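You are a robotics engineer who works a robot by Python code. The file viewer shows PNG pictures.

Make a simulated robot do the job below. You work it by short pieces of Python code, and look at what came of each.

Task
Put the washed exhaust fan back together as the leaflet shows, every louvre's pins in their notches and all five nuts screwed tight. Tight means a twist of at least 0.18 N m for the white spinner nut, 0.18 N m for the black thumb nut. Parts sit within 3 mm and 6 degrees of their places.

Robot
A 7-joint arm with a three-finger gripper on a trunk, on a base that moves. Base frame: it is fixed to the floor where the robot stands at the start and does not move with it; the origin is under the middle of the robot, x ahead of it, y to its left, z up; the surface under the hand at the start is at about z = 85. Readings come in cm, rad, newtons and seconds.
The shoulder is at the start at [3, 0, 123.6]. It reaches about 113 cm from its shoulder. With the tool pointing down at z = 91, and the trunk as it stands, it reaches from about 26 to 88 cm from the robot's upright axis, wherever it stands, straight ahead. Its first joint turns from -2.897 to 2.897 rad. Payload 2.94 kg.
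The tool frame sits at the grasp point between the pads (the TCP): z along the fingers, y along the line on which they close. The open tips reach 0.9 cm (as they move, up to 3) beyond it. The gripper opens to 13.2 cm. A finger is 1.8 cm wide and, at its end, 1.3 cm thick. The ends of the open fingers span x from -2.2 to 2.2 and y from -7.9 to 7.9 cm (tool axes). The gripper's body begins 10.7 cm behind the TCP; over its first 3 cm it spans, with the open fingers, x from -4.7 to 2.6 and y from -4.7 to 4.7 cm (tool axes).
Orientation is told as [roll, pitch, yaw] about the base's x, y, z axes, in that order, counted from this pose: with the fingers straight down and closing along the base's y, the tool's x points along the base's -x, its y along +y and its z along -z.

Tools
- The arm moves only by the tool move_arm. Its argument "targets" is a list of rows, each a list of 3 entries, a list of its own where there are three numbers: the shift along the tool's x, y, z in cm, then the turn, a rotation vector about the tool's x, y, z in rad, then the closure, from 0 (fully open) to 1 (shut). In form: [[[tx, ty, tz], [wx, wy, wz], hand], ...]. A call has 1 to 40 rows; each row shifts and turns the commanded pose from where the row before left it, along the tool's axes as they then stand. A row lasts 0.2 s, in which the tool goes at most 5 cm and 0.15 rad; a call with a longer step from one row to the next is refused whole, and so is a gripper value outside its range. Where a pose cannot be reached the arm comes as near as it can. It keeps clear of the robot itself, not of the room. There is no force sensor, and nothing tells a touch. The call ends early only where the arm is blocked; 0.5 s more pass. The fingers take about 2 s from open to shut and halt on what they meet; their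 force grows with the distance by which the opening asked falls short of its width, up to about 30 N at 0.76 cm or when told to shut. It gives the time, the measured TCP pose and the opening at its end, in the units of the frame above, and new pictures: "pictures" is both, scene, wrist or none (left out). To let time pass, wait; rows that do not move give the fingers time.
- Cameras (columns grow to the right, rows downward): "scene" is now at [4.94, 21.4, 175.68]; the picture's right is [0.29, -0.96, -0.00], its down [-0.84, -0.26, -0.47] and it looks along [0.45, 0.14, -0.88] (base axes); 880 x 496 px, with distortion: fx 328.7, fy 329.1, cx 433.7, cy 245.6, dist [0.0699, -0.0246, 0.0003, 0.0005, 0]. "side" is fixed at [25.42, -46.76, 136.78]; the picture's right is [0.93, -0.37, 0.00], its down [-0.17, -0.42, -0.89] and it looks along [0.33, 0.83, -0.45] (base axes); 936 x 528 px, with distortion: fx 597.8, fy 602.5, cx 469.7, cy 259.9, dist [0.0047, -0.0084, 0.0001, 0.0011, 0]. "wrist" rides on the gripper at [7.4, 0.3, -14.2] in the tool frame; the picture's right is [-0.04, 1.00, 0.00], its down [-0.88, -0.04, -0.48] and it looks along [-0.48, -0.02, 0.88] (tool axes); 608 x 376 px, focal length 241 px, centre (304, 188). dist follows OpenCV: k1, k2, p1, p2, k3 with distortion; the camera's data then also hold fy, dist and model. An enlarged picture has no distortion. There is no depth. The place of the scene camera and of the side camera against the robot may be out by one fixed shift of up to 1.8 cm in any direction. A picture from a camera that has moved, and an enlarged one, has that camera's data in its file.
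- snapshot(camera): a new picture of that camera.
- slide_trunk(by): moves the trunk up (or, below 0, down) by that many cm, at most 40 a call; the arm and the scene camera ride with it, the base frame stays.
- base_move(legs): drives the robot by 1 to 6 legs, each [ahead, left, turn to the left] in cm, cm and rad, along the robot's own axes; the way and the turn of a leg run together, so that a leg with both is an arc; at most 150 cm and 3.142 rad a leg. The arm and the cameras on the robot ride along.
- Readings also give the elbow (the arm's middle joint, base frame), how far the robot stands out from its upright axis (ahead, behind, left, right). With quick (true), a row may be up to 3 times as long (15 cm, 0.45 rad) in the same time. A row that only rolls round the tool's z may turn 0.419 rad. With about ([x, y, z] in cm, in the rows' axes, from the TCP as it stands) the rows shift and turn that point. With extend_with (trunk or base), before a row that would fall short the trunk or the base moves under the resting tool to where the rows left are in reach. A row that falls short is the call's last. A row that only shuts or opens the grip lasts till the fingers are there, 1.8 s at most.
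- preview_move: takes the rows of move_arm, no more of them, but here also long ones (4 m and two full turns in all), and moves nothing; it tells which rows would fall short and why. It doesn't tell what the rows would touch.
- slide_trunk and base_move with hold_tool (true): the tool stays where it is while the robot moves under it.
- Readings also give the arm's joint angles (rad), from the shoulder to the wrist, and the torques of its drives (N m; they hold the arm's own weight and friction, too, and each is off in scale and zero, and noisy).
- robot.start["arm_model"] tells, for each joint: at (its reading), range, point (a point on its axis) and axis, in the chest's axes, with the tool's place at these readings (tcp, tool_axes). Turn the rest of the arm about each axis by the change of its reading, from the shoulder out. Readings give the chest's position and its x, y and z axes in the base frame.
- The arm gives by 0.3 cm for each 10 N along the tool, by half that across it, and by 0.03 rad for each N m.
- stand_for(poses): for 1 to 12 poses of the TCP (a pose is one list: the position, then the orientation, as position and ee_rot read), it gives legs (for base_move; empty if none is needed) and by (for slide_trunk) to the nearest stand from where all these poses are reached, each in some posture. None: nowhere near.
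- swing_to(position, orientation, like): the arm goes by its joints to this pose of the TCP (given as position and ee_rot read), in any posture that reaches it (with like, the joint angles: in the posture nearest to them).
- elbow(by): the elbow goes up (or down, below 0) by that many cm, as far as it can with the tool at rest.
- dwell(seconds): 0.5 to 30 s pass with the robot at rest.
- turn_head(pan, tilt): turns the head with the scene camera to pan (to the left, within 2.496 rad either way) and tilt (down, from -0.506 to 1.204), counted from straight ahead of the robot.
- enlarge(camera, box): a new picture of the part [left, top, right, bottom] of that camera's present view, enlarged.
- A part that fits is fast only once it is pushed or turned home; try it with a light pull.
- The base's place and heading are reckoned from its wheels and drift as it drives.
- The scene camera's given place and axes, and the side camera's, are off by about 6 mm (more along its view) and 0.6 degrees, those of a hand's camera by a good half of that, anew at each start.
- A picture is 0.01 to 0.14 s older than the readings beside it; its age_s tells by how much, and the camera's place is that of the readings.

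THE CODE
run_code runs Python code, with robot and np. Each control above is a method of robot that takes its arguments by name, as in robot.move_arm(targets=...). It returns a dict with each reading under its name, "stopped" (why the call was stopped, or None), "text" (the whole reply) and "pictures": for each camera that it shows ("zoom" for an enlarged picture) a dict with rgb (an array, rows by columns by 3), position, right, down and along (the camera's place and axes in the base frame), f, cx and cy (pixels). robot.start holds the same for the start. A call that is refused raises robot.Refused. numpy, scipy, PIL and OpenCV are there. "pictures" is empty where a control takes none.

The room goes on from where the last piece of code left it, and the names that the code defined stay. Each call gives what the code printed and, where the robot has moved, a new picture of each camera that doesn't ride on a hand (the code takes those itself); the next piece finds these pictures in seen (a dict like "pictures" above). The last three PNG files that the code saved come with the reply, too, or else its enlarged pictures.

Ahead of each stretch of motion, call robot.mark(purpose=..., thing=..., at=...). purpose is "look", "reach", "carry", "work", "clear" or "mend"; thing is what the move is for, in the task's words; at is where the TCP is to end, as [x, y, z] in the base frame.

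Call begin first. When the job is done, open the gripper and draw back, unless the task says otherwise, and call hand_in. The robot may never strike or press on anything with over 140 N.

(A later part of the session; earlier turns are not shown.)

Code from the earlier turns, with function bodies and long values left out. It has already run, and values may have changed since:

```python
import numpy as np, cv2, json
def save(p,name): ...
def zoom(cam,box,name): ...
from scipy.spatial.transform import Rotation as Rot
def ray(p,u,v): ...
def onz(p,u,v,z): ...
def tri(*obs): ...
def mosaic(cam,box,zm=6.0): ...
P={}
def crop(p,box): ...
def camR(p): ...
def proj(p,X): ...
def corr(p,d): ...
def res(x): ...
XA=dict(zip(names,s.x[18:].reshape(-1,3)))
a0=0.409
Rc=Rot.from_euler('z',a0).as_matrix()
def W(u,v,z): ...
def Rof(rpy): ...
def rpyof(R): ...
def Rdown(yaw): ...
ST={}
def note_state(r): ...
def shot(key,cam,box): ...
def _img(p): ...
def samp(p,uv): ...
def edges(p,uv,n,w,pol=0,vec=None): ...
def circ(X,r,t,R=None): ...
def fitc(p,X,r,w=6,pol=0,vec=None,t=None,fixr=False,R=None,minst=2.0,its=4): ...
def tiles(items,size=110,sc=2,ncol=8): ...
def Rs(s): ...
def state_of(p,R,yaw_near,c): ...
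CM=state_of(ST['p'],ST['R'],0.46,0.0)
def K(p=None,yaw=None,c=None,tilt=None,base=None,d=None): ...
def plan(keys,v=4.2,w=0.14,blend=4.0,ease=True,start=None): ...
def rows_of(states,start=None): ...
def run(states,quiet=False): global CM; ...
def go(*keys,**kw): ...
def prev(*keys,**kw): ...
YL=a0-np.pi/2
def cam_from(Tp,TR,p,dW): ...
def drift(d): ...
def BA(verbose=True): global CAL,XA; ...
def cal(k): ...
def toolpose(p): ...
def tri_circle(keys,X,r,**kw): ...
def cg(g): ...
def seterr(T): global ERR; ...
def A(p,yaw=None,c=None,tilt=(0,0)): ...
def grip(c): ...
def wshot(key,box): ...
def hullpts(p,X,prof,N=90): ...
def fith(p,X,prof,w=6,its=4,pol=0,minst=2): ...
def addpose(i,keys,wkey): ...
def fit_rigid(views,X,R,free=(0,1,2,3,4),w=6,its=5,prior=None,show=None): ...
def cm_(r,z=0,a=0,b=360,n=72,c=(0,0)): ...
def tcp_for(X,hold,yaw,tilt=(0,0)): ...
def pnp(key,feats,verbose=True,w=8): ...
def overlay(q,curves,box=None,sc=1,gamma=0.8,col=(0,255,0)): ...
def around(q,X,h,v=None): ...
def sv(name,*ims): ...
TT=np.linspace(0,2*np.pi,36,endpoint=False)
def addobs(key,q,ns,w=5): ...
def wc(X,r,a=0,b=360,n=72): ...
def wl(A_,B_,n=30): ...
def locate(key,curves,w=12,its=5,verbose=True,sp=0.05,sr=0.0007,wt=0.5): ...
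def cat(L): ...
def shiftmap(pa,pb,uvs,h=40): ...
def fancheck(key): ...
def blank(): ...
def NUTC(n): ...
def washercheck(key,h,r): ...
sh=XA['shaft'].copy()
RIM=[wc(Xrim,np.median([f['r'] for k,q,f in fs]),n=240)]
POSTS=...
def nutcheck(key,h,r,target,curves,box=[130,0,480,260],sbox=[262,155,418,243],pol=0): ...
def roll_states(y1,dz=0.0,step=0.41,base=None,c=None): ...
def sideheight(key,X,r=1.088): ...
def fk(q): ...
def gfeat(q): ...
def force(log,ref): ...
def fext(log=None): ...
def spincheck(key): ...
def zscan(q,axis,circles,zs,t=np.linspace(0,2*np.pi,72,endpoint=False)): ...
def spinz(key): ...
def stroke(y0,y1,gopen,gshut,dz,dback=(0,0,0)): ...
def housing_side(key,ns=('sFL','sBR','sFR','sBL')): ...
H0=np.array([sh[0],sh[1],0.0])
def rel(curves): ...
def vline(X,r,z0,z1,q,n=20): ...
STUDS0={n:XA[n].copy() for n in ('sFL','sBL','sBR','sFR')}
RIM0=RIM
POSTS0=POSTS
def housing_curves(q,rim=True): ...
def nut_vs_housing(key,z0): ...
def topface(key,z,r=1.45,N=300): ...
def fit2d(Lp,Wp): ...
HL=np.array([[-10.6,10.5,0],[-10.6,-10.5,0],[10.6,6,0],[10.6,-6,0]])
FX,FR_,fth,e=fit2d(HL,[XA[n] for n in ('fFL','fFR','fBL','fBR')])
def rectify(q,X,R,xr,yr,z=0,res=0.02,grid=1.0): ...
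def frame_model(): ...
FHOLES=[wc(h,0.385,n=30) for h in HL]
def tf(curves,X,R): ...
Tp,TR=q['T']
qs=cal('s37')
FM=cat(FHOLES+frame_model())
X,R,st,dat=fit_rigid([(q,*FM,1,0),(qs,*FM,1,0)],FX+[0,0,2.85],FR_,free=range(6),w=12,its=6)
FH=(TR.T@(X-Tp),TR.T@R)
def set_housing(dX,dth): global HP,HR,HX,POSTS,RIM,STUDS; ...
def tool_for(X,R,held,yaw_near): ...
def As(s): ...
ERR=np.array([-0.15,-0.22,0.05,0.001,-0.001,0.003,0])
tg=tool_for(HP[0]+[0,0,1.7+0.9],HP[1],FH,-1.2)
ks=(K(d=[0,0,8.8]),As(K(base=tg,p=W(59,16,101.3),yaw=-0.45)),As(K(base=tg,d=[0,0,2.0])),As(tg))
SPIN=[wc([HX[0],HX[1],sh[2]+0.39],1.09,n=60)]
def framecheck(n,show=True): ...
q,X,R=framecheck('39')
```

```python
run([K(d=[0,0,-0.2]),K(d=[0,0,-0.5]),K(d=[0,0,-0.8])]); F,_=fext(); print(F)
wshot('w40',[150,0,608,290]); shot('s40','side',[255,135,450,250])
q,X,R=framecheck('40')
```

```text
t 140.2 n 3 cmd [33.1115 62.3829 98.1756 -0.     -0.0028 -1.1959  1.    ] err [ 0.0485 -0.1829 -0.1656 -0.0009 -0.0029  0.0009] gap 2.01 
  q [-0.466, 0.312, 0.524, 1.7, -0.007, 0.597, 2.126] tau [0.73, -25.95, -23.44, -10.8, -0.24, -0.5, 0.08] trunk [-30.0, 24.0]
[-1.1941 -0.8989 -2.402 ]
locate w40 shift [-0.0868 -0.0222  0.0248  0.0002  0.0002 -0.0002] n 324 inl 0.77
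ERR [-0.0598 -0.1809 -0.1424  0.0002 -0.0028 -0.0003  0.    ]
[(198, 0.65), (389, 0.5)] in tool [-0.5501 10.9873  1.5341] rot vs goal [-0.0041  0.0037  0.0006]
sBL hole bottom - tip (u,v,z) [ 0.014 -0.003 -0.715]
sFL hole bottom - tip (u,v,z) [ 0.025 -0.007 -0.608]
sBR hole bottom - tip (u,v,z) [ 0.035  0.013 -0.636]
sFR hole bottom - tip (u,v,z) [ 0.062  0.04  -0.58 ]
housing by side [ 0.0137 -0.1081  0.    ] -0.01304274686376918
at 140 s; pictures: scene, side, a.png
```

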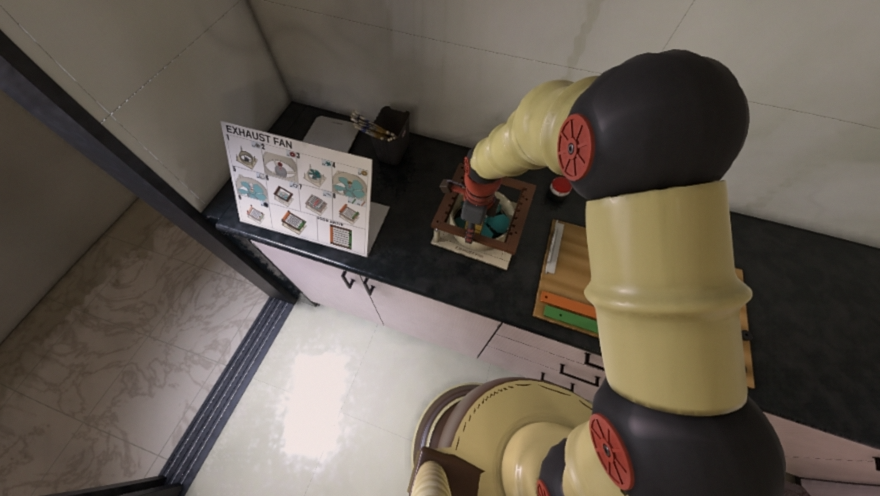

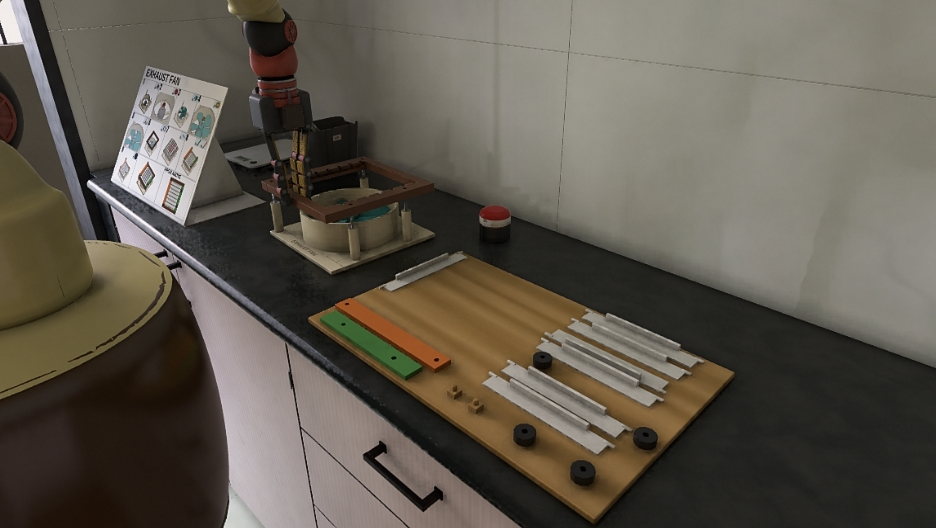

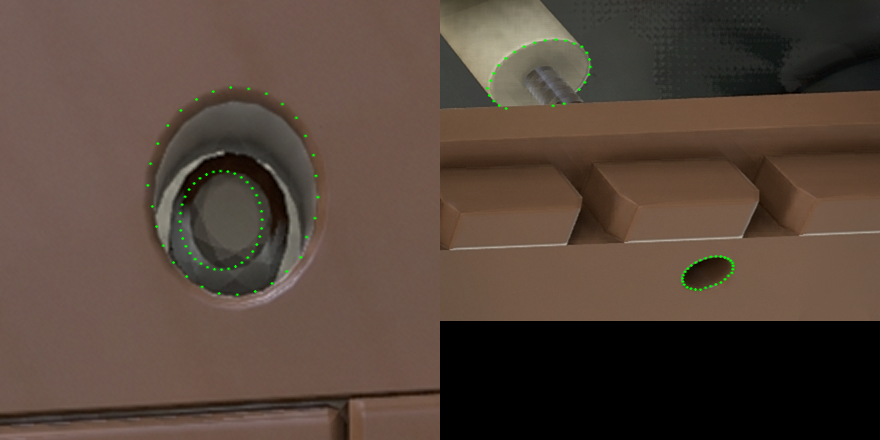

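```python
go(K(d=[0,0,-2.78]),v=1.1); F,_=fext(); print(F)
if F[2]<8:
    robot.mark(purpose='clear',thing='frame',at=[33.1,62.2,95.3])
    grip(cg(2.8)); print(fext())
wshot('w41',[150,0,608,290]); shot('s41','side',[255,150,450,262])
q=locate('w41',RIM+SPIN); Tp,TR=q['T']; print('ERR',seterr(q['T'])); qs=cal('s41')
X,R,st,dat=fit_rigid([(q,*FM,1,0),(qs,*FM,1,0)],HP[0]+[0,0,-1.68],HP[1],free=range(6),w=8,its=5)
print(st,(X-HP[0])@Rc,Rot.from_matrix(R@HP[1].T).as_rotvec()); FRX,FRR=X,R
sv('a.png',overlay(qs,[dat[1][2]]))
```

```text
t 141.6 n 5 cmd [33.1115 62.3829 95.3956 -0.     -0.0028 -1.1959  1.    ] err [-0.0415 -0.0829  0.0144 -0.0009 -0.0029  0.0009] gap 2.01 
  q [-0.466, 0.365, 0.522, 1.698, -0.007, 0.548, 2.128] tau [0.58, -25.9, -22.95, -10.55, -0.36, -0.34, -0.04] trunk [-30.0, 24.0]
[-1.3114 -0.5032 -2.4156]
t 142.3 n 1 cmd [33.1115 62.3829 95.3956 -0.     -0.0028 -1.1959  0.7848] err [-0.0215 -0.0929  0.0144 -0.0035 -0.0018  0.0009] gap 2.86 
  q [-0.466, 0.367, 0.52, 1.696, -0.007, 0.55, 2.128] tau [0.46, -24.53, -21.69, -9.54, -0.21, -0.31, 0.09] trunk [-30.0, 24.0]
(array([-0.6809, -0.7642,  0.3504]), np.float64(0.025906435932452426))
locate w41 shift [-0.0556 -0.0266  0.0272  0.0001 -0.0001 -0.    ] n 238 inl 0.56
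ERR [-0.0389 -0.0389 -0.0008 -0.0027 -0.002   0.0007  0.    ]
[(209, 0.42), (389, 0.47)] [ 0.1117  0.0768 -1.8026] [-0.001   0.0012  0.0006]
at 142 s; pictures: scene, side, a.png
```

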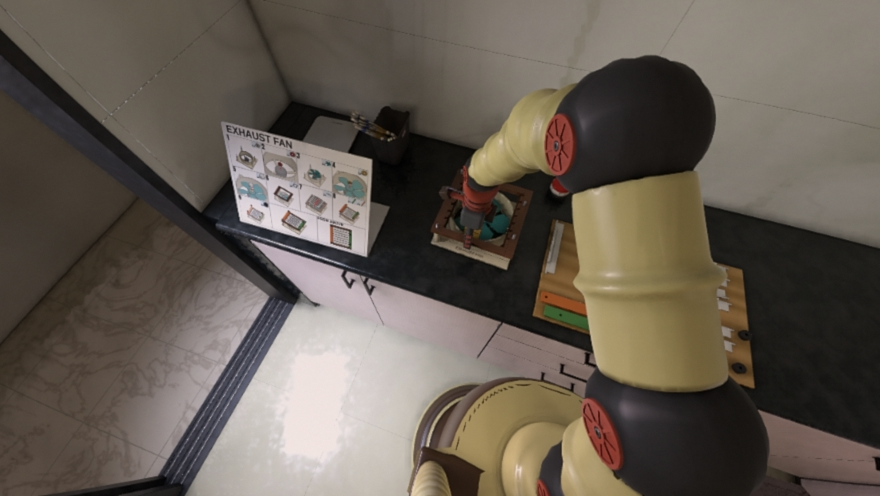

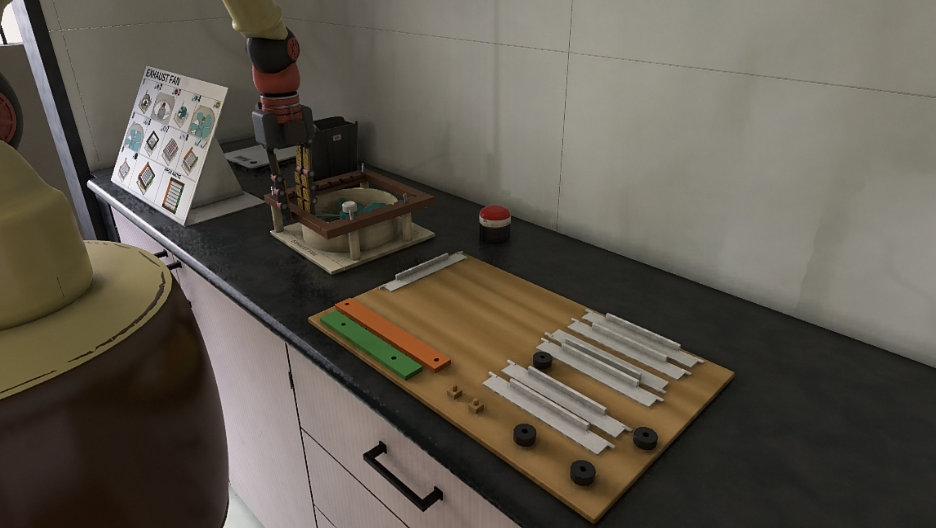

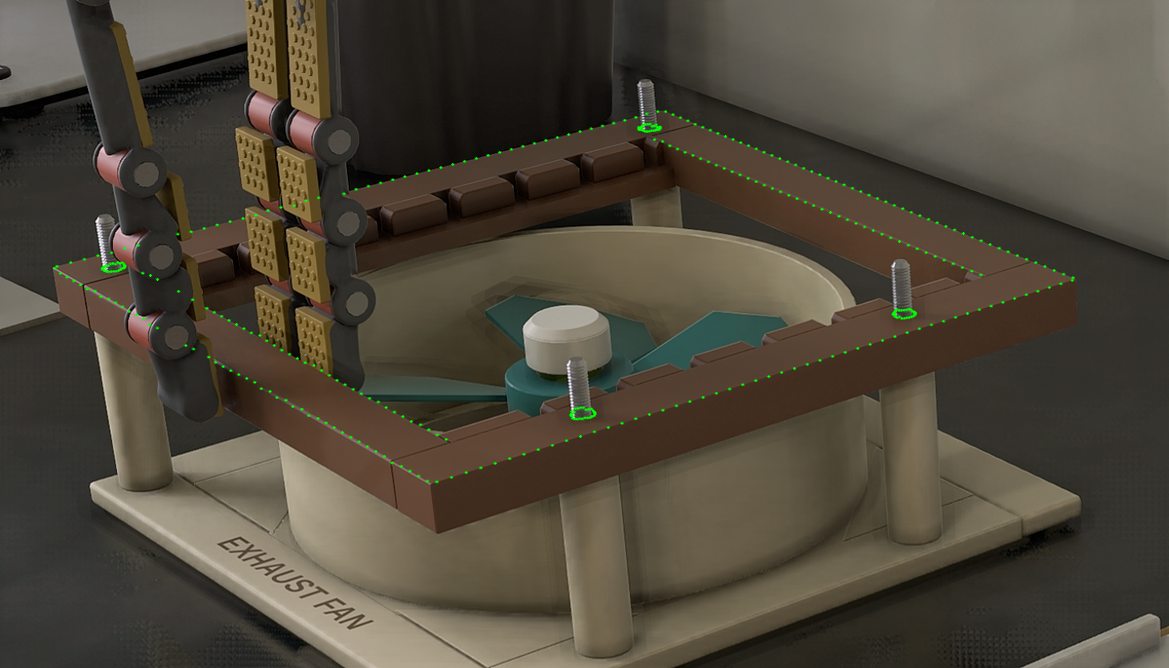

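```python
FX0,FR0=FX.copy(),FR_.copy()
# ledge: inner top edge, from two stored views of the frame on the tray
q8,qs0,q36=cal('w8'),cal('s0a'),locate('w36',tf(FHOLES+frame_model(),FX0,FR0)+NUTC('n4'),verbose=False)
for uv,qq in [((1200+82/3,570+268/3),qs0),((1200+80/3,570+322/3),qs0),((1200+337/3,570+338/3),qs0),((1200+337/3,570+258/3),qs0)]:
    o,d=ray(qq,*uv); o=(o-FX0)@FR0; d=d@FR0; print([(o+d*(a-o[0])/d[0]).round(2) for a in (8.4,9.0)])
def louvre_model(side=0):
    L=[wl([-8.6,-2.21,0.3],[8.6,-2.21,0.3],60),wl([-8.87,-2.0,0.3],[-8.87,-0.4,0.3],10),wl([8.87,-2.0,0.3],[8.87,-0.4,0.3],10),
       wl([-5.8,0.22,1.38],[5.8,0.22,1.38],40),wl([-5.8,-0.22,1.38],[5.8,-0.22,1.38],40)]
    return L
LM=cat(louvre_model())
def lpose(front_a,front_b,rev=False):
    a,b=np.array(front_a),np.array(front_b); l=(b-a); l[2]=0; l/=np.linalg.norm(l); w=np.cross([0,0,1],l); X=(a+b)/2+w*2.21; X[2]=85.70
    return X,np.column_stack([l,w,[0,0,1]])
LP={i:lpose(XA['L%dl'%i],XA['L%dr'%i]) for i in (1,2,3,5,6)}; LP[4]=lpose(XA['L4r'],XA['L4l'])
q1=cal('w1'); LP[7]=lpose(onz(q1,1663,610,86.0),onz(q1,1672,1128,86.0))
for i in sorted(LP):
    X,R=LP[i]; X2,R2,st,dat=fit_rigid([(q1,*LM,1,0),(cal('s0'),*LM,1,0),(cal('c0') if i==7 else cal('w0'),*LM,1,0)],X,R,free=(0,1,2,5),w=4)
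    print(i,X@Rc,(X2-X)@Rc,np.arctan2(R[1,1],R[0,1])-a0,np.arctan2(R2[1,1],R2[0,1])-a0,st)
def lyaw(R,flip=False): return np.arctan2(R[1,1],R[0,1])-np.pi/2+(np.pi if flip else 0)
X,R=LP[7]; Y7=lyaw(R); print(Y7)
robot.mark(purpose='reach',thing='louvre',at=[X[0],X[1],89.1])
ERR=np.array([-0.05,-0.2,0.05,0.0,0.0,-0.002,0])
go(K(d=[0,0,5.5]),K(p=W(62,28,100.8),yaw=-0.3,c=cg(1.6)),A([X[0],X[1],96],Y7-0.05,cg(1.3)),A([X[0],X[1],90.9],Y7,cg(1.3)))
wshot('w42',[150,0,480,290]); shot('s42','side',[345,215,501,303]); shot('c42','scene',[415,160,561,270]); shot('s42h','side',[255,150,450,262])
sv('a.png',cv2.resize(P['w42']['rgb'],None,fx=0.42,fy=0.42,interpolation=cv2.INTER_AREA)); save(P['s42'],'b.png')
```

```text
[array([ 8.4 ,  9.91, -0.91]), array([ 9.  , 10.51, -1.35])]
[array([ 8.4 ,  9.95, -1.52]), array([ 9.  , 10.55, -1.97])]
[array([ 8.4 ,  6.42, -0.42]), array([ 9.  ,  6.99, -0.86])]
[array([8.4 , 6.43, 0.45]), array([9.  , 7.  , 0.02])]
1 [ 52.7328 -17.9741  85.7   ] [-0.019   0.0151  0.0402] 0.012923433545632468 0.012108882802231602 [(147, 0.67), (160, 0.31), (160, 0.36)]
2 [ 56.4128 -17.9326  85.7   ] [0.0014 0.0076 0.0464] 0.01270003605740172 0.011968726900402182 [(160, 0.54), (160, 0.71), (160, 0.3)]
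3 [ 63.8142 -17.8446  85.7   ] [-0.0083  0.0052  0.047 ] 0.01412721468673589 0.011464842490399973 [(160, 0.17), (158, 0.77), (160, 0.42)]
4 [ 65.4018 -17.3015  85.7   ] [-0.0847  0.0097  0.0334] -3.124366377773743 -3.1245281028077057 [(160, 0.33), (159, 0.87), (160, 0.67)]
5 [ 71.2027 -17.7532  85.7   ] [-0.0109  0.0039  0.0598] 0.010662818212889336 0.011745179902048986 [(160, 0.26), (160, 0.54), (160, 0.44)]
6 [ 74.8973 -17.7018  85.7   ] [ 0.0198 -0.0045  0.0178] 0.011391582052205362 0.011963266226628189 [(160, 0.31), (130, 0.66), (156, 0.61)]
7 [65.6866 20.5093 85.7   ] [0.0165 0.0351 0.0268] 1.5709394531818908 1.5715200307335995 [(160, 0.85), (97, 0.38), (160, 0.54)]
0.40914312638699424
t 146.1 n 15 cmd [52.1623 45.1407 90.85    0.      0.      0.4111  0.8985] err [-0.4723 -0.1607 -0.18    0.003  -0.0019  0.0009] gap 1.34 
  q [-0.003, 0.496, 0.532, 1.574, 0.003, 0.531, 0.049] tau [0.86, -26.82, -22.6, -9.66, -0.12, -0.05, 0.1] trunk [-30.0, 24.0]
at 146 s; pictures: scene, side, a.png, b.png
```

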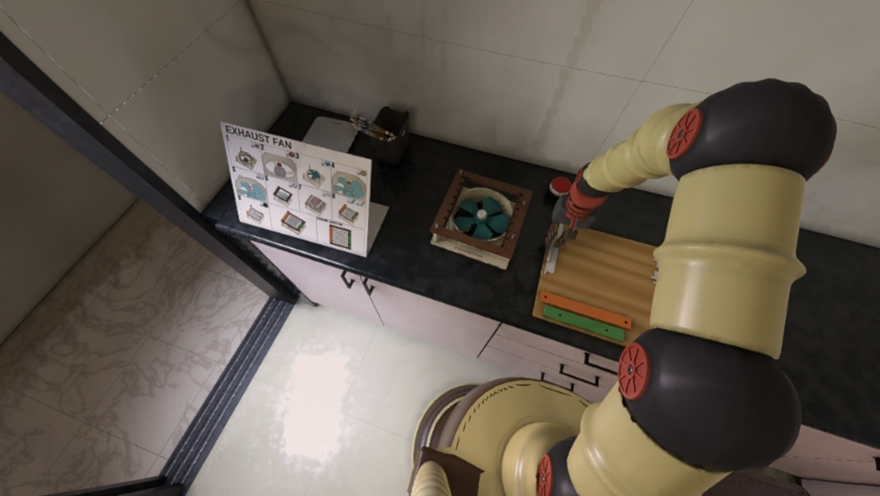

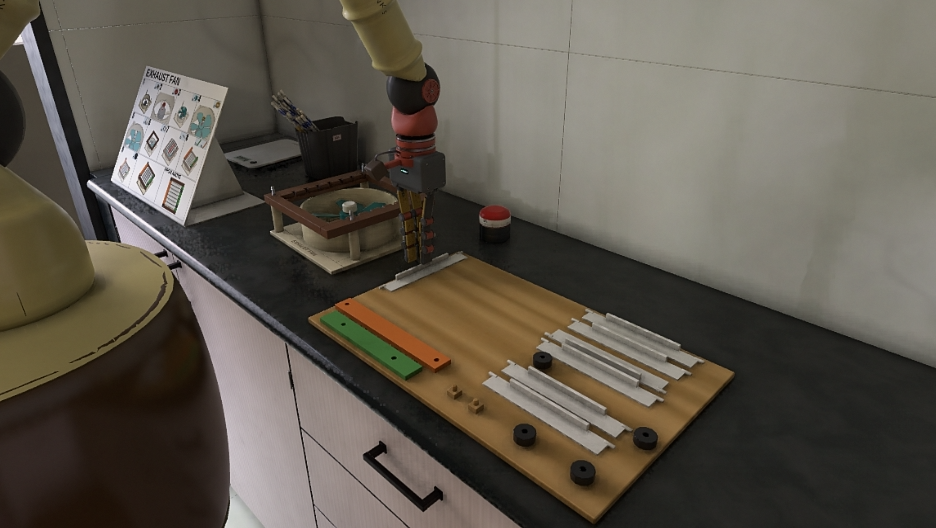

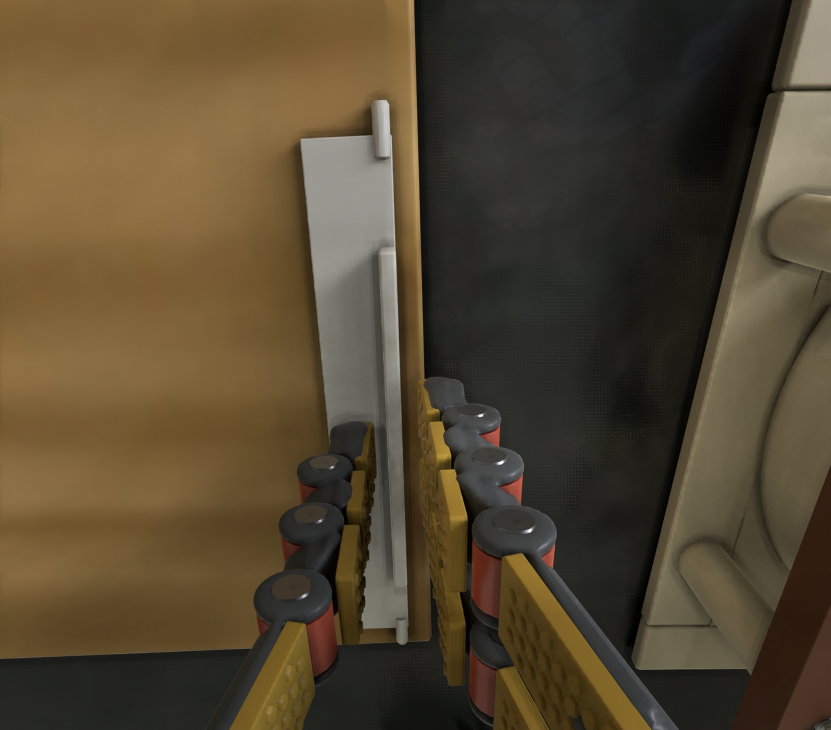

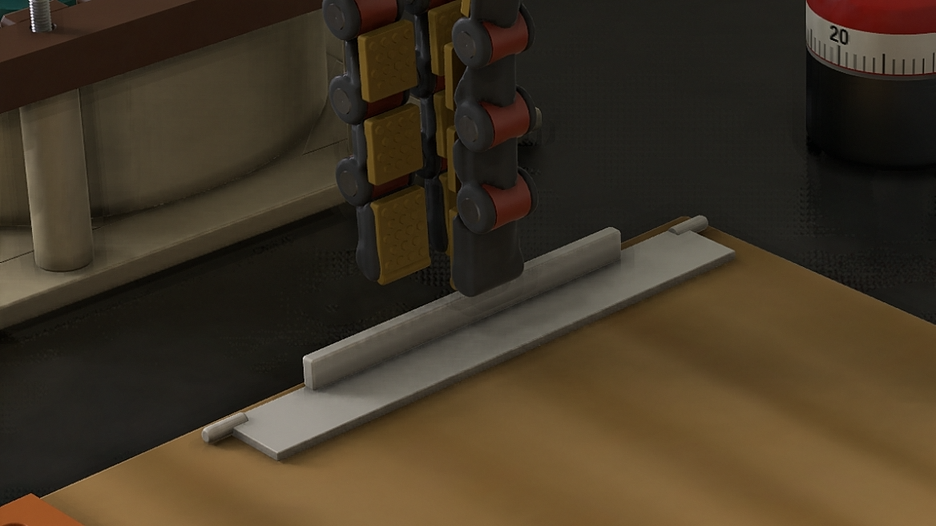

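```python
def louvre_model():
    return [wl([-8.6,-2.21,0.25],[8.6,-2.21,0.25],60),wl([-8.87,-2.0,0.25],[-8.87,-0.4,0.25],10),wl([8.87,-2.0,0.25],[8.87,-0.4,0.25],10),
       wl([-5.8,0.22,1.33],[5.8,0.22,1.33],40),wl([-5.8,-0.22,1.33],[5.8,-0.22,1.33],40),
       wl([-9.55,0.215,0.22],[-8.9,0.215,0.22],8),wl([-9.55,-0.215,0.22],[-8.9,-0.215,0.22],8),wl([9.55,0.215,0.22],[8.9,0.215,0.22],8),wl([9.55,-0.215,0.22],[8.9,-0.215,0.22],8)]
LC=louvre_model(); LM=cat(LC)
for i in LP: LP[i][0][2]=85.78
LP[4][0][:]+=W(-0.06,0,0)
q=locate('w42',tf(LC,*LP[7])); Tp,TR=q['T']; print(seterr(q['T']),(Tp-LP[7][0])@LP[7][1])
qs=cal('s42')
for uv,x in [((383,285),2.2),((429,267),0.4)]:
    o,d=ray(qs,*uv); o=(o-Tp)@TR; d=d@TR; print('tip',o+d*(0.67-o[1])/d[1])
# frame pose: side + scene (scene located on the housing first)
def relocate(q,curves,w=5):
    M,T=cat(curves); c=M.mean(0); X,R,st,_=fit_rigid([(q,M-c,T,1,0)],c,np.eye(3),free=range(6),w=w,prior=np.array([.1,.1,.1,.001,.001,.001])/1.0)
    q2=dict(q); q2['position']=R.T@(q['position']-X)+c; q2['right'],q2['down'],q2['along']=(R.T@camR(q)).T; return q2,X-c,st
qc=cal('c42'); stc=[c for n in STUDS for c in vline(STUDS[n],0.3,94.0,95.3,qc,10)]+[wc(STUDS[n]-[0,0,0.1],0.3,n=16) for n in STUDS]
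qc,dd,st=relocate(qc,RIM+SPIN+stc); print(dd,st)
qs=cal('s42h')
X,R,st,dat=fit_rigid([(qc,*FM,1,0),(qs,*FM,1,0)],HP[0]+[0,0,-1.78],HP[1],free=(0,1,2,5),w=5,its=5)
print(st,(X-HP[0])@Rc,Rot.from_matrix(R@HP[1].T).as_rotvec(),X); FRX,FRR=X,R
sv('a.png',overlay(q,[LM[0]@LP[7][1].T+LP[7][0]],(600,180,1100,800),0.8),overlay(qc,[dat[0][2]]))
```

```text
locate w42 shift [ 0.1423 -0.0759 -0.0323  0.0001 -0.0001 -0.0007] n 164 inl 0.69
[-0.3187 -0.1891 -0.157   0.0024 -0.0031  0.0003  0.    ] [-0.2422  0.1169  4.913 ]
tip [2.3154 0.67   2.7372]
tip [0.5686 0.67   2.7819]
[ 0.0796  0.0192 -0.1058] [(403, 0.24)]
[(398, 0.36), (367, 0.29)] [ 0.0718  0.0785 -1.7951] [ 0.      0.     -0.0001] [43.4881 65.7808 93.6976]
at 146 s; pictures: a.png
```

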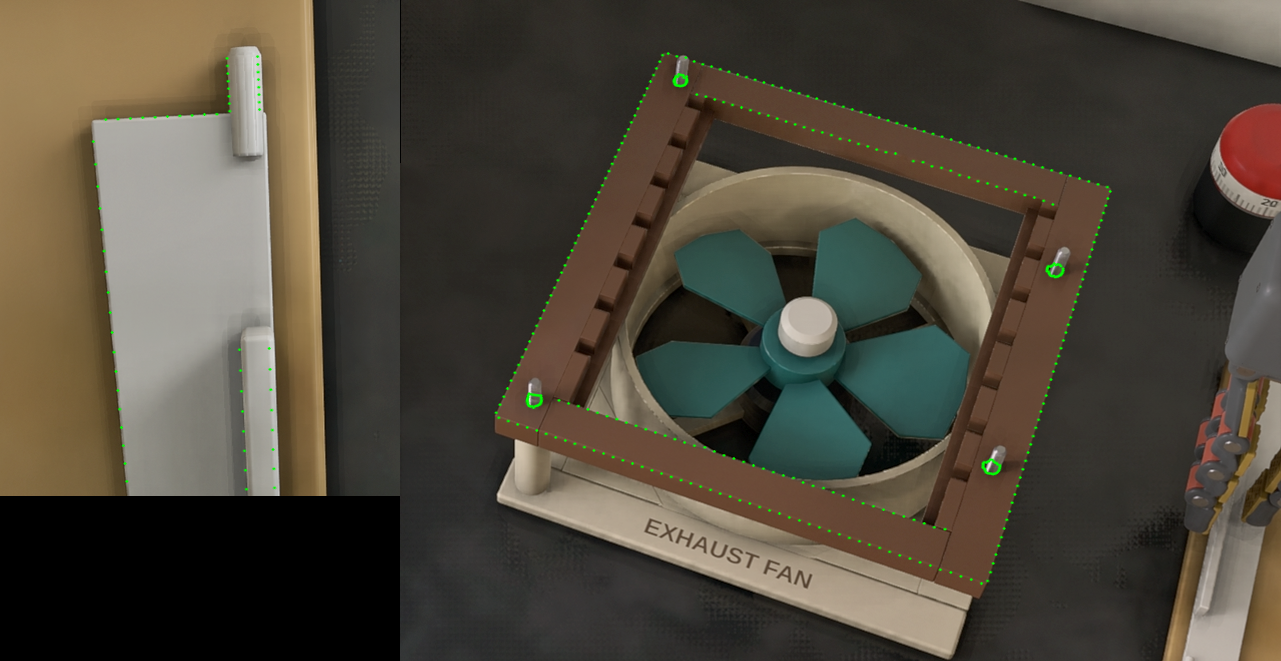

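```python
X,R=LP[7]
go(A([X[0],X[1],89.12],Y7,cg(1.1)),v=1.2)
grip(1.0); print(fext())
def held_louvre(key,i,zbot=85.78):
    q=cal(key); Tp,TR=q['T']; X,R=LP[i]
    X2,R2,st,dat=fit_rigid([(q,*LM,1,0)],X,R,free=(0,1,5),w=14,its=6); H=(TR.T@(X2-Tp),TR.T@R2); print('held',H[0],'moved',(X2-X)@Rc,st); return H,q,dat
wshot('w43',[235,0,375,290]); LH,q,dat=held_louvre('w43',7); seterr(q['T'])
sv('a.png',overlay(q,[dat[0][2]],None,0.4))
NOTCH=[9.4-2.7*k for k in range(7)]
def slot(k,h=0.0): return FRX+FRR@np.array([0,NOTCH[k],-0.9+h]),FRR.copy()
print(FRR[:,1]@Rc, tool_for(*slot(0,1.6),LH,YL))
```

```text
t 147.3 n 3 cmd [52.431  45.1298 89.277  -0.0024  0.0031  0.4088  0.9136] err [-0.201  -0.0698 -0.087   0.0003 -0.0008  0.0002] gap 1.16 
  q [-0.003, 0.532, 0.536, 1.548, -0.003, 0.524, 0.058] tau [0.65, -28.12, -22.16, -9.0, -0.19, -0.18, 0.1] trunk [-30.0, 24.0]
t 148.3 n 1 cmd [52.431  45.1298 89.277  -0.0024  0.0031  0.4088  1.    ] err [-0.161  -0.0898 -0.067  -0.0015 -0.0016  0.0012] gap 0.45 
  q [-0.003, 0.532, 0.534, 1.548, -0.005, 0.525, 0.059] tau [0.97, -27.79, -22.35, -9.32, -0.12, -0.15, 0.07] trunk [-30.0, 24.0]
(array([ 1.38  ,  1.2107, -1.6795]), np.float64(0.0011253386516612701))
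held [ 0.1934 -0.0521  3.448 ] moved [-0.0342 -0.0009  0.    ] [(173, 0.74)]
[ 0.9995 -0.033   0.    ] [52.3639 69.0644 97.8449  0.0019  0.0039 -1.1986  1.    ]
at 148 s; pictures: scene, side, a.png
```

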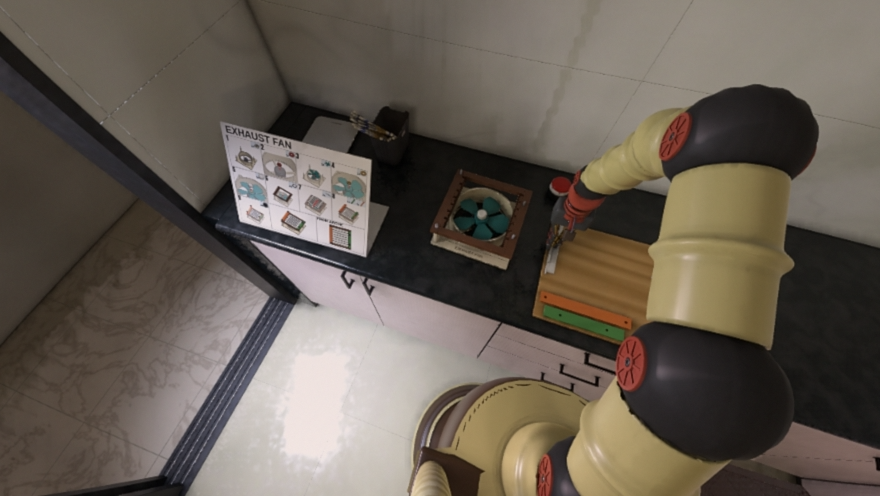

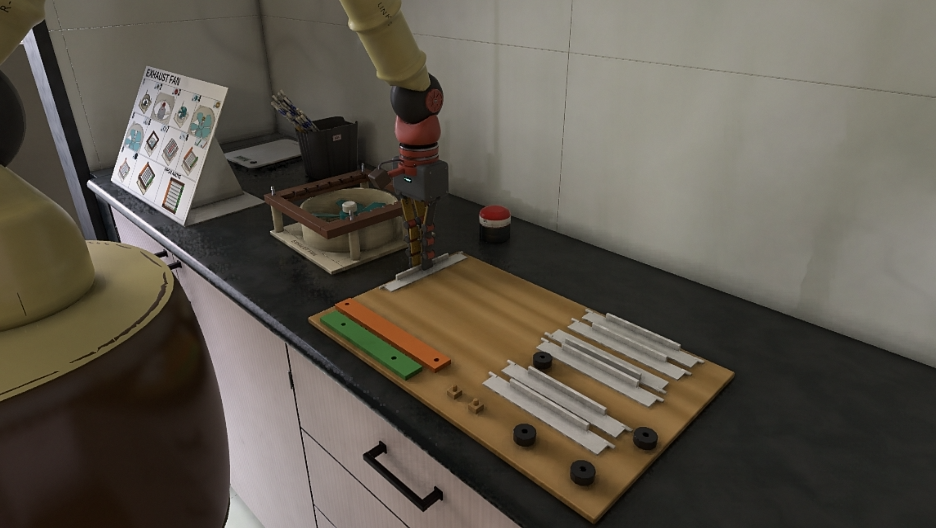

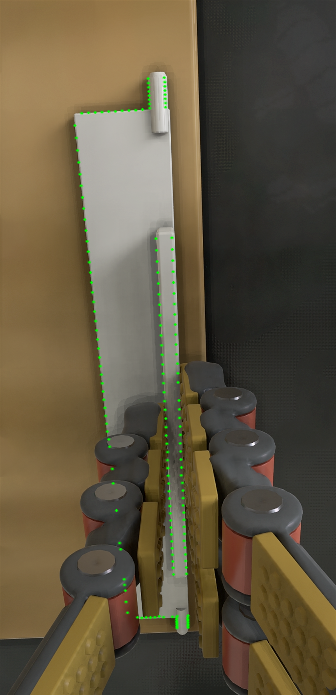

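```python
def frame_full():
    L=frame_model()
    for s in (-1,1):
        ends=[10.0]+[b+d for b in NOTCH for d in (0.44,-0.44)]+[-10.0]
        for i in range(1,8):
            b0,b1=ends[2*i],ends[2*i+1]; L.append(wl([s*9.0,b0-0.1,0],[s*9.0,b1+0.1,0],8))
        L.append(wl([s*9.8,-11.8,0],[s*9.8,-10.2,0],6)); L.append(wl([s*9.8,10.2,0],[s*9.8,11.8,0],6))
    return L
FF=frame_full()
def FRAMEC(): return tf(FF,FRX,FRR)+[wc(STUDS[n],0.2,n=16) for n in STUDS]
robot.mark(purpose='carry',thing='louvre',at=[52.36,69.06,96.6])
ERR=np.array([-0.25,-0.2,-0.05,0.001,-0.001,0.002,0])
tg=tool_for(*slot(0,1.65),LH,YL)
go(K(d=[0,0,11.8]),As(K(base=tg,d=[1.0,-5,3.4],yaw=tg[5]+0.25)),As(K(base=tg,d=[0,0,2.2])),As(tg),blend=2.5)
def louvrecheck(n,k,show=True,extra=[]):
    wshot('w'+n,[130,0,470,300]); shot('s'+n,'side',[262,160,440,248])
    q=locate('w'+n,FRAMEC()+extra); Tp,TR=q['T']; seterr(q['T']); qs=cal('s'+n)
    X,R,st,dat=fit_rigid([(q,*LM,1,0),(qs,*LM,0.6,0)],Tp+TR@LH[0],TR@LH[1],free=range(6),w=5,its=5,prior=np.array([.2,.2,.03,.01,.01,.01]))
    S,SR=slot(k); e=[((X+R@[s*9.4,0,0]-S)@SR-[s*9.4,0,0]) for s in (-1,1)]
    print('ERR',ERR[:6],st,'in tool',TR.T@(X-Tp),'rot',Rot.from_matrix(SR.T@R).as_rotvec()); print(' left pin',e[0].round(3),'right pin',e[1].round(3),'(a,b,z over seat)')
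    if show:
        cs=[LM[0]@R.T+X,cat(FRAMEC())[0]]
        sv('a.png',overlay(q,cs,around(q,X+R@[-9,-0.5,0],260,190),1),overlay(q,cs,around(q,X+R@[9,0,0],90,95),2),overlay(qs,cs,around(qs,X+R@[9,-0.5,0],80,63),3))
    return q,X,R,e
q,X,R,e=louvrecheck('44',0,extra=RIM+SPIN)
```

```text
t 152.2 n 17 cmd [52.6139 69.2644 97.9449  0.0009  0.0049 -1.2006  1.    ] err [ 0.0961 -0.0144  0.1051  0.0071 -0.0007 -0.0004] gap 0.45 
  q [-0.302, 0.728, 0.33, 1.178, 0.01, 0.895, 1.957] tau [0.57, -33.46, -26.22, -13.17, -0.2, -0.14, 0.06] trunk [-30.0, 24.0]
locate w44 shift [-0.0456 -0.0127  0.101  -0.0003  0.0002 -0.0005] n 355 inl 0.62
ERR [ 0.1047  0.0597  0.1177  0.0066 -0.0021 -0.0011] [(174, 0.32), (179, 0.46)] in tool [ 0.189  -0.0921  3.446 ] rot [-0.0272  0.0023 -0.0061]
 left pin [-0.124  0.454  1.842] right pin [-0.124  0.339  1.799] (a,b,z over seat)
at 152 s; pictures: scene, side, a.png
```

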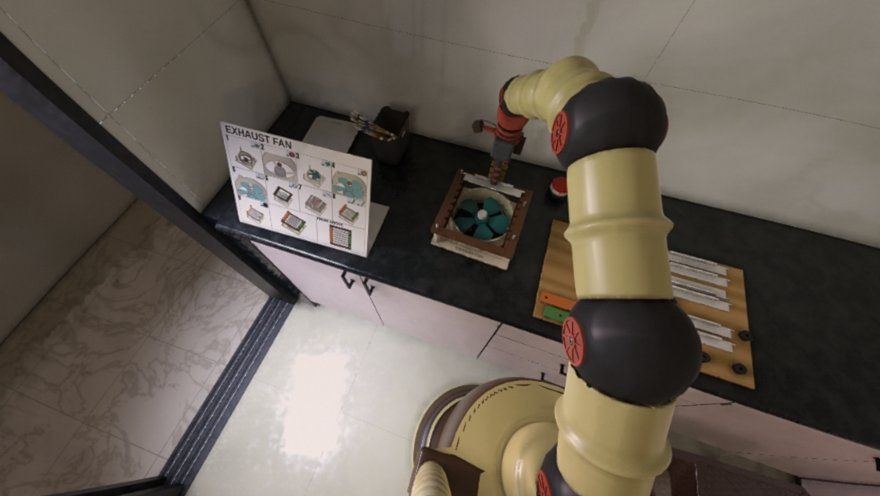

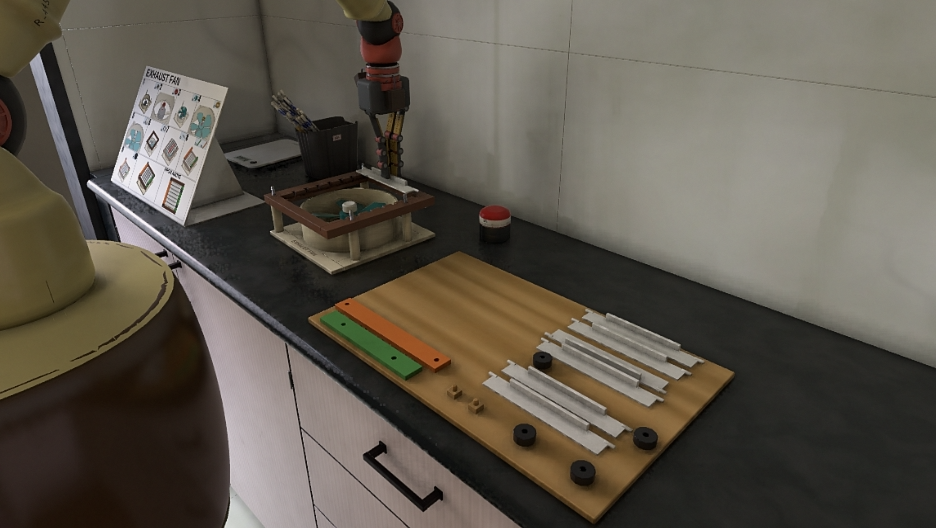

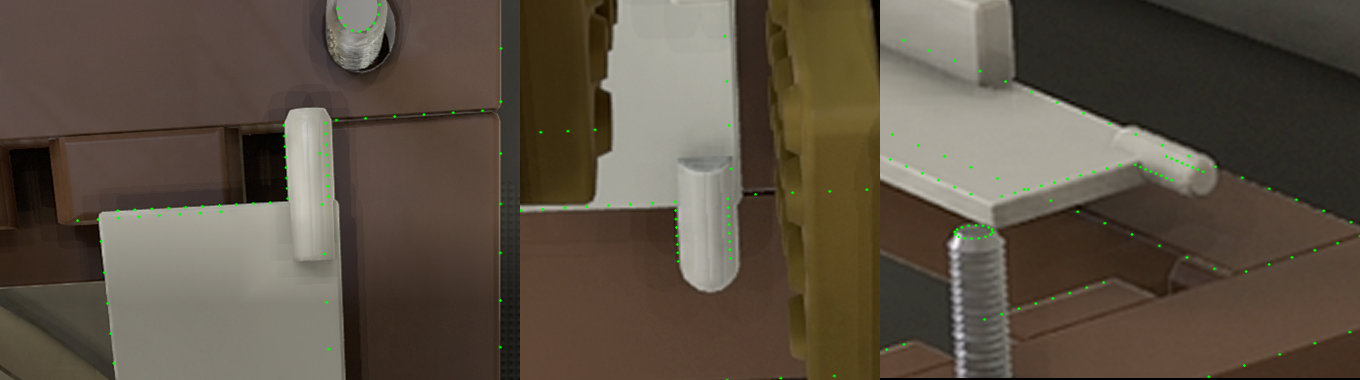

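```python
def louvre_model():
    L=[wl([-8.6,-2.24,0.23],[8.6,-2.24,0.23],60),wl([-8.86,-2.0,0.23],[-8.86,-0.5,0.23],12),wl([8.86,-2.0,0.23],[8.86,-0.5,0.23],12),
       wl([-5.8,0.25,1.3],[5.8,0.25,1.3],40),wl([-5.8,-0.25,1.3],[5.8,-0.25,1.3],30)]
    for s in (-1,1):
        L+=[wl([s*9.5,0.25,0.25],[s*8.95,0.25,0.25],10),wl([s*9.5,-0.25,0.25],[s*8.95,-0.25,0.25],10),wl([s*8.0,0.25,0.23],[s*6.3,0.25,0.23],10)]
    return L
LC=louvre_model(); LM=cat(LC)
for i in LP: LP[i][0][:]+=LP[i][1][:,1]*0.03
def lfit(q,qs,k):
    Tp,TR=q['T']
    X,R,st,dat=fit_rigid([(q,*LM,1,0),(qs,*LM,0.6,0)],Tp+TR@LH[0],TR@LH[1],free=range(6),w=6,its=5,prior=np.array([.2,.2,.03,.004,.004,.004]))
    S,SR=slot(k); e=[((X+R@[s*9.4,0,0]-S)@SR-[s*9.4,0,0]) for s in (-1,1)]
    print(st,'in tool',TR.T@(X-Tp),'rot',Rot.from_matrix(SR.T@R).as_rotvec()); print(' left pin',e[0].round(3),'right pin',e[1].round(3),'(a,b,z over seat)')
    return X,R,e
def louvrecheck(n,k,show=True,extra=[]):
    global LH
    wshot('w'+n,[130,0,470,300]); shot('s'+n,'side',[262,160,440,248])
    q=locate('w'+n,FRAMEC()+extra); Tp,TR=q['T']; seterr(q['T']); qs=cal('s'+n); print('ERR',ERR[:6],'F',fext()[0].round(1))
    X,R,e=lfit(q,qs,k); LH=(TR.T@(X-Tp),TR.T@R)
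    if show:
        cs=[LM[0]@R.T+X]
        sv('a.png',overlay(q,cs,around(q,X+R@[-9,-0.5,0],220,150),1),overlay(q,cs,around(q,X+R@[9,0,0],70,75),2),overlay(qs,[],around(qs,X+R@[9,-0.5,0],70,50),3))
    return q,X,R,e
LH=(LH[0]+[0,0.04,0],LH[1]); X,R,e=lfit(q,cal('s44'),0); Tp,TR=q['T']; LH=(TR.T@(X-Tp),TR.T@R)
def toslot(k,h,gain=0.85,tiltgain=0.0):
    t=As(tool_for(*slot(k,h),LH,CM[5])); s=CM+(t-CM)*np.array([gain,gain,1,tiltgain,tiltgain,1,1]); s[6]=CM[6]; return s
s=toslot(0,1.05); print(s-CM)
run([CM+(s-CM)*np.array([1,1,0.5,1,1,1,1]),s])
q,X,R,e=louvrecheck('45',0,extra=RIM+SPIN)
```

```text
[(194, 0.27), (202, 0.8)] in tool [ 0.1991 -0.0547  3.4127] rot [-0.0261  0.003  -0.0053]
 left pin [-0.133  0.484  1.881] right pin [-0.133  0.384  1.827] (a,b,z over seat)
[-0.3739 -0.2602 -0.803   0.      0.      0.0054  0.    ]
t 153.1 n 2 cmd [52.24   69.0043 97.1418  0.0009  0.0049 -1.1952  1.    ] err [ 0.15   -0.0043 -0.0018  0.0056 -0.0024 -0.0058] gap 0.45 
  q [-0.302, 0.724, 0.342, 1.194, 0.009, 0.873, 1.957] tau [0.82, -34.18, -25.49, -12.4, -0.15, -0.28, 0.06] trunk [-30.0, 24.0]
locate w45 shift [-0.1308  0.0464  0.0634 -0.0001  0.      0.0015] n 357 inl 0.56
ERR [ 0.04    0.0432  0.1037  0.0058 -0.0028 -0.0037] F [ 0.3 -1.1  1.1]
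[(196, 0.26), (203, 0.69)] in tool [ 0.2001 -0.057   3.449 ] rot [-0.0265  0.0021 -0.0028]
 left pin [-0.035 -0.051  1.02 ] right pin [-0.035 -0.104  0.981] (a,b,z over seat)
at 153 s; pictures: scene, side, a.png
```

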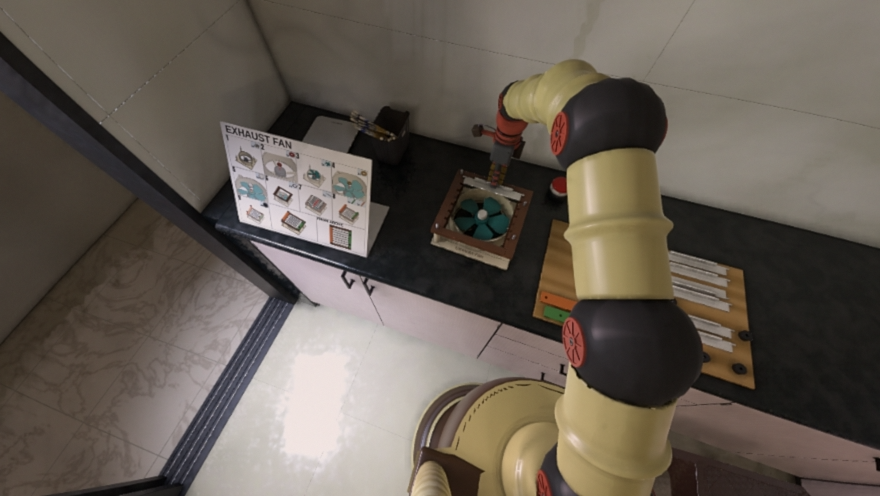

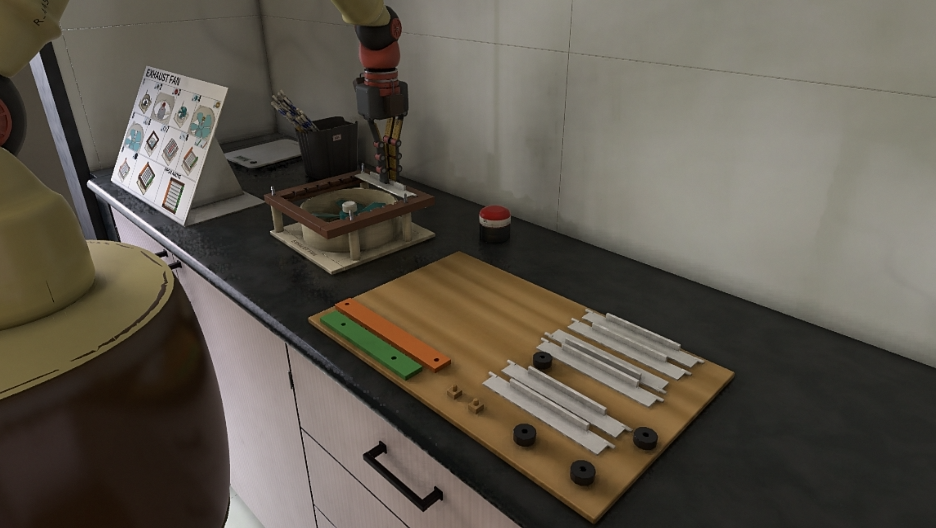

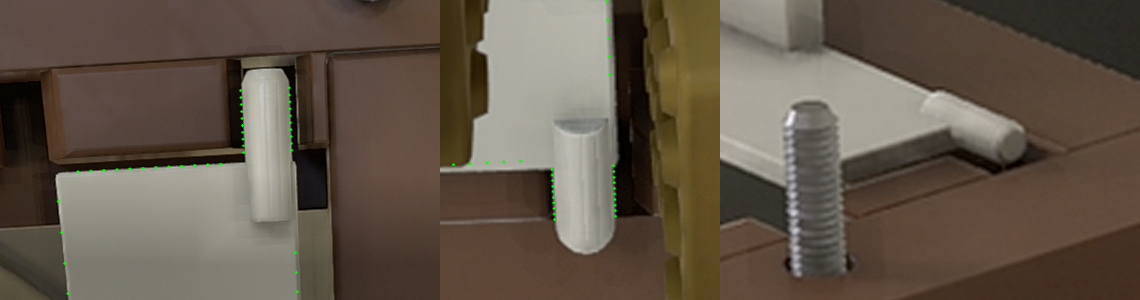

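```python
d=FRR@np.array([0.02,0.05,0])
run([K(d=d+[0,0,-0.2]),K(d=d+[0,0,-0.5]),K(d=d+[0,0,-0.78])])
q,X,R,e=louvrecheck('46',0,show=False,extra=RIM+SPIN)
if max(e[0][2],e[1][2])<0.4:
    robot.mark(purpose='clear',thing='louvre',at=list(ST['p']))
    grip(cg(1.15))
def seated(n,k):
    wshot('w'+n,[130,0,470,300]); shot('s'+n,'side',[262,160,440,248])
    q=locate('w'+n,FRAMEC()); seterr(q['T']); qs=cal('s'+n); S,SR=slot(k)
    X,R,st,dat=fit_rigid([(q,*LM,1,0),(qs,*LM,0.6,0)],S,SR,free=range(6),w=10,its=6)
    print('seated?',st,[((X+R@[s*9.4,0,0]-S)@SR-[s*9.4,0,0]).round(2) for s in (-1,1)],Rot.from_matrix(SR.T@R).as_rotvec())
    sv('a.png',overlay(q,[],around(q,X+R@[-9,-0.5,0],220,150),1),overlay(qs,[],around(qs,X,260,150),1)); return X,R
seated('47',0)
```

```text
t 153.8 n 3 cmd [52.2938 69.004  96.3618  0.0009  0.0049 -1.1952  1.    ] err [-0.0338 -0.084   0.0882  0.0038 -0.0031 -0.0038] gap 0.45 
  q [-0.304, 0.731, 0.346, 1.192, 0.007, 0.864, 1.958] tau [0.78, -31.84, -24.51, -12.18, -0.2, -0.32, 0.06] trunk [-30.0, 24.0]
locate w46 shift [-0.0333  0.0501  0.2137  0.0001  0.001  -0.0001] n 362 inl 0.49
ERR [-0.014   0.0158  0.3008  0.0043 -0.0026 -0.0042] F [-0.2 -1.2  3.7]
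[(196, 0.32), (202, 0.9)] in tool [ 0.1972 -0.0581  3.4745] rot [-0.0272 -0.0001 -0.0029]
 left pin [-0.002 -0.064  0.39 ] right pin [-0.002 -0.118  0.393] (a,b,z over seat)
t 154.9 n 1 cmd [52.2938 69.004  96.3618  0.0009  0.0049 -1.1952  0.9098] err [-0.0038 -0.074   0.1382  0.     -0.0045 -0.0048] gap 1.18 
  q [-0.304, 0.733, 0.344, 1.19, 0.002, 0.866, 1.962] tau [1.56, -31.38, -23.25, -11.19, -0.29, -0.46, 0.06] trunk [-30.0, 24.0]
locate w47 shift [-0.065   0.0395  0.1198 -0.0004  0.0006  0.0011] n 227 inl 0.57
seated? [(200, 0.58), (179, 0.77)] [array([ 0.01, -0.06, -0.01]), array([ 0.01, -0.12,  0.08])] [-0.0204 -0.0047 -0.0033]
at 155 s; pictures: scene, side, a.png
```

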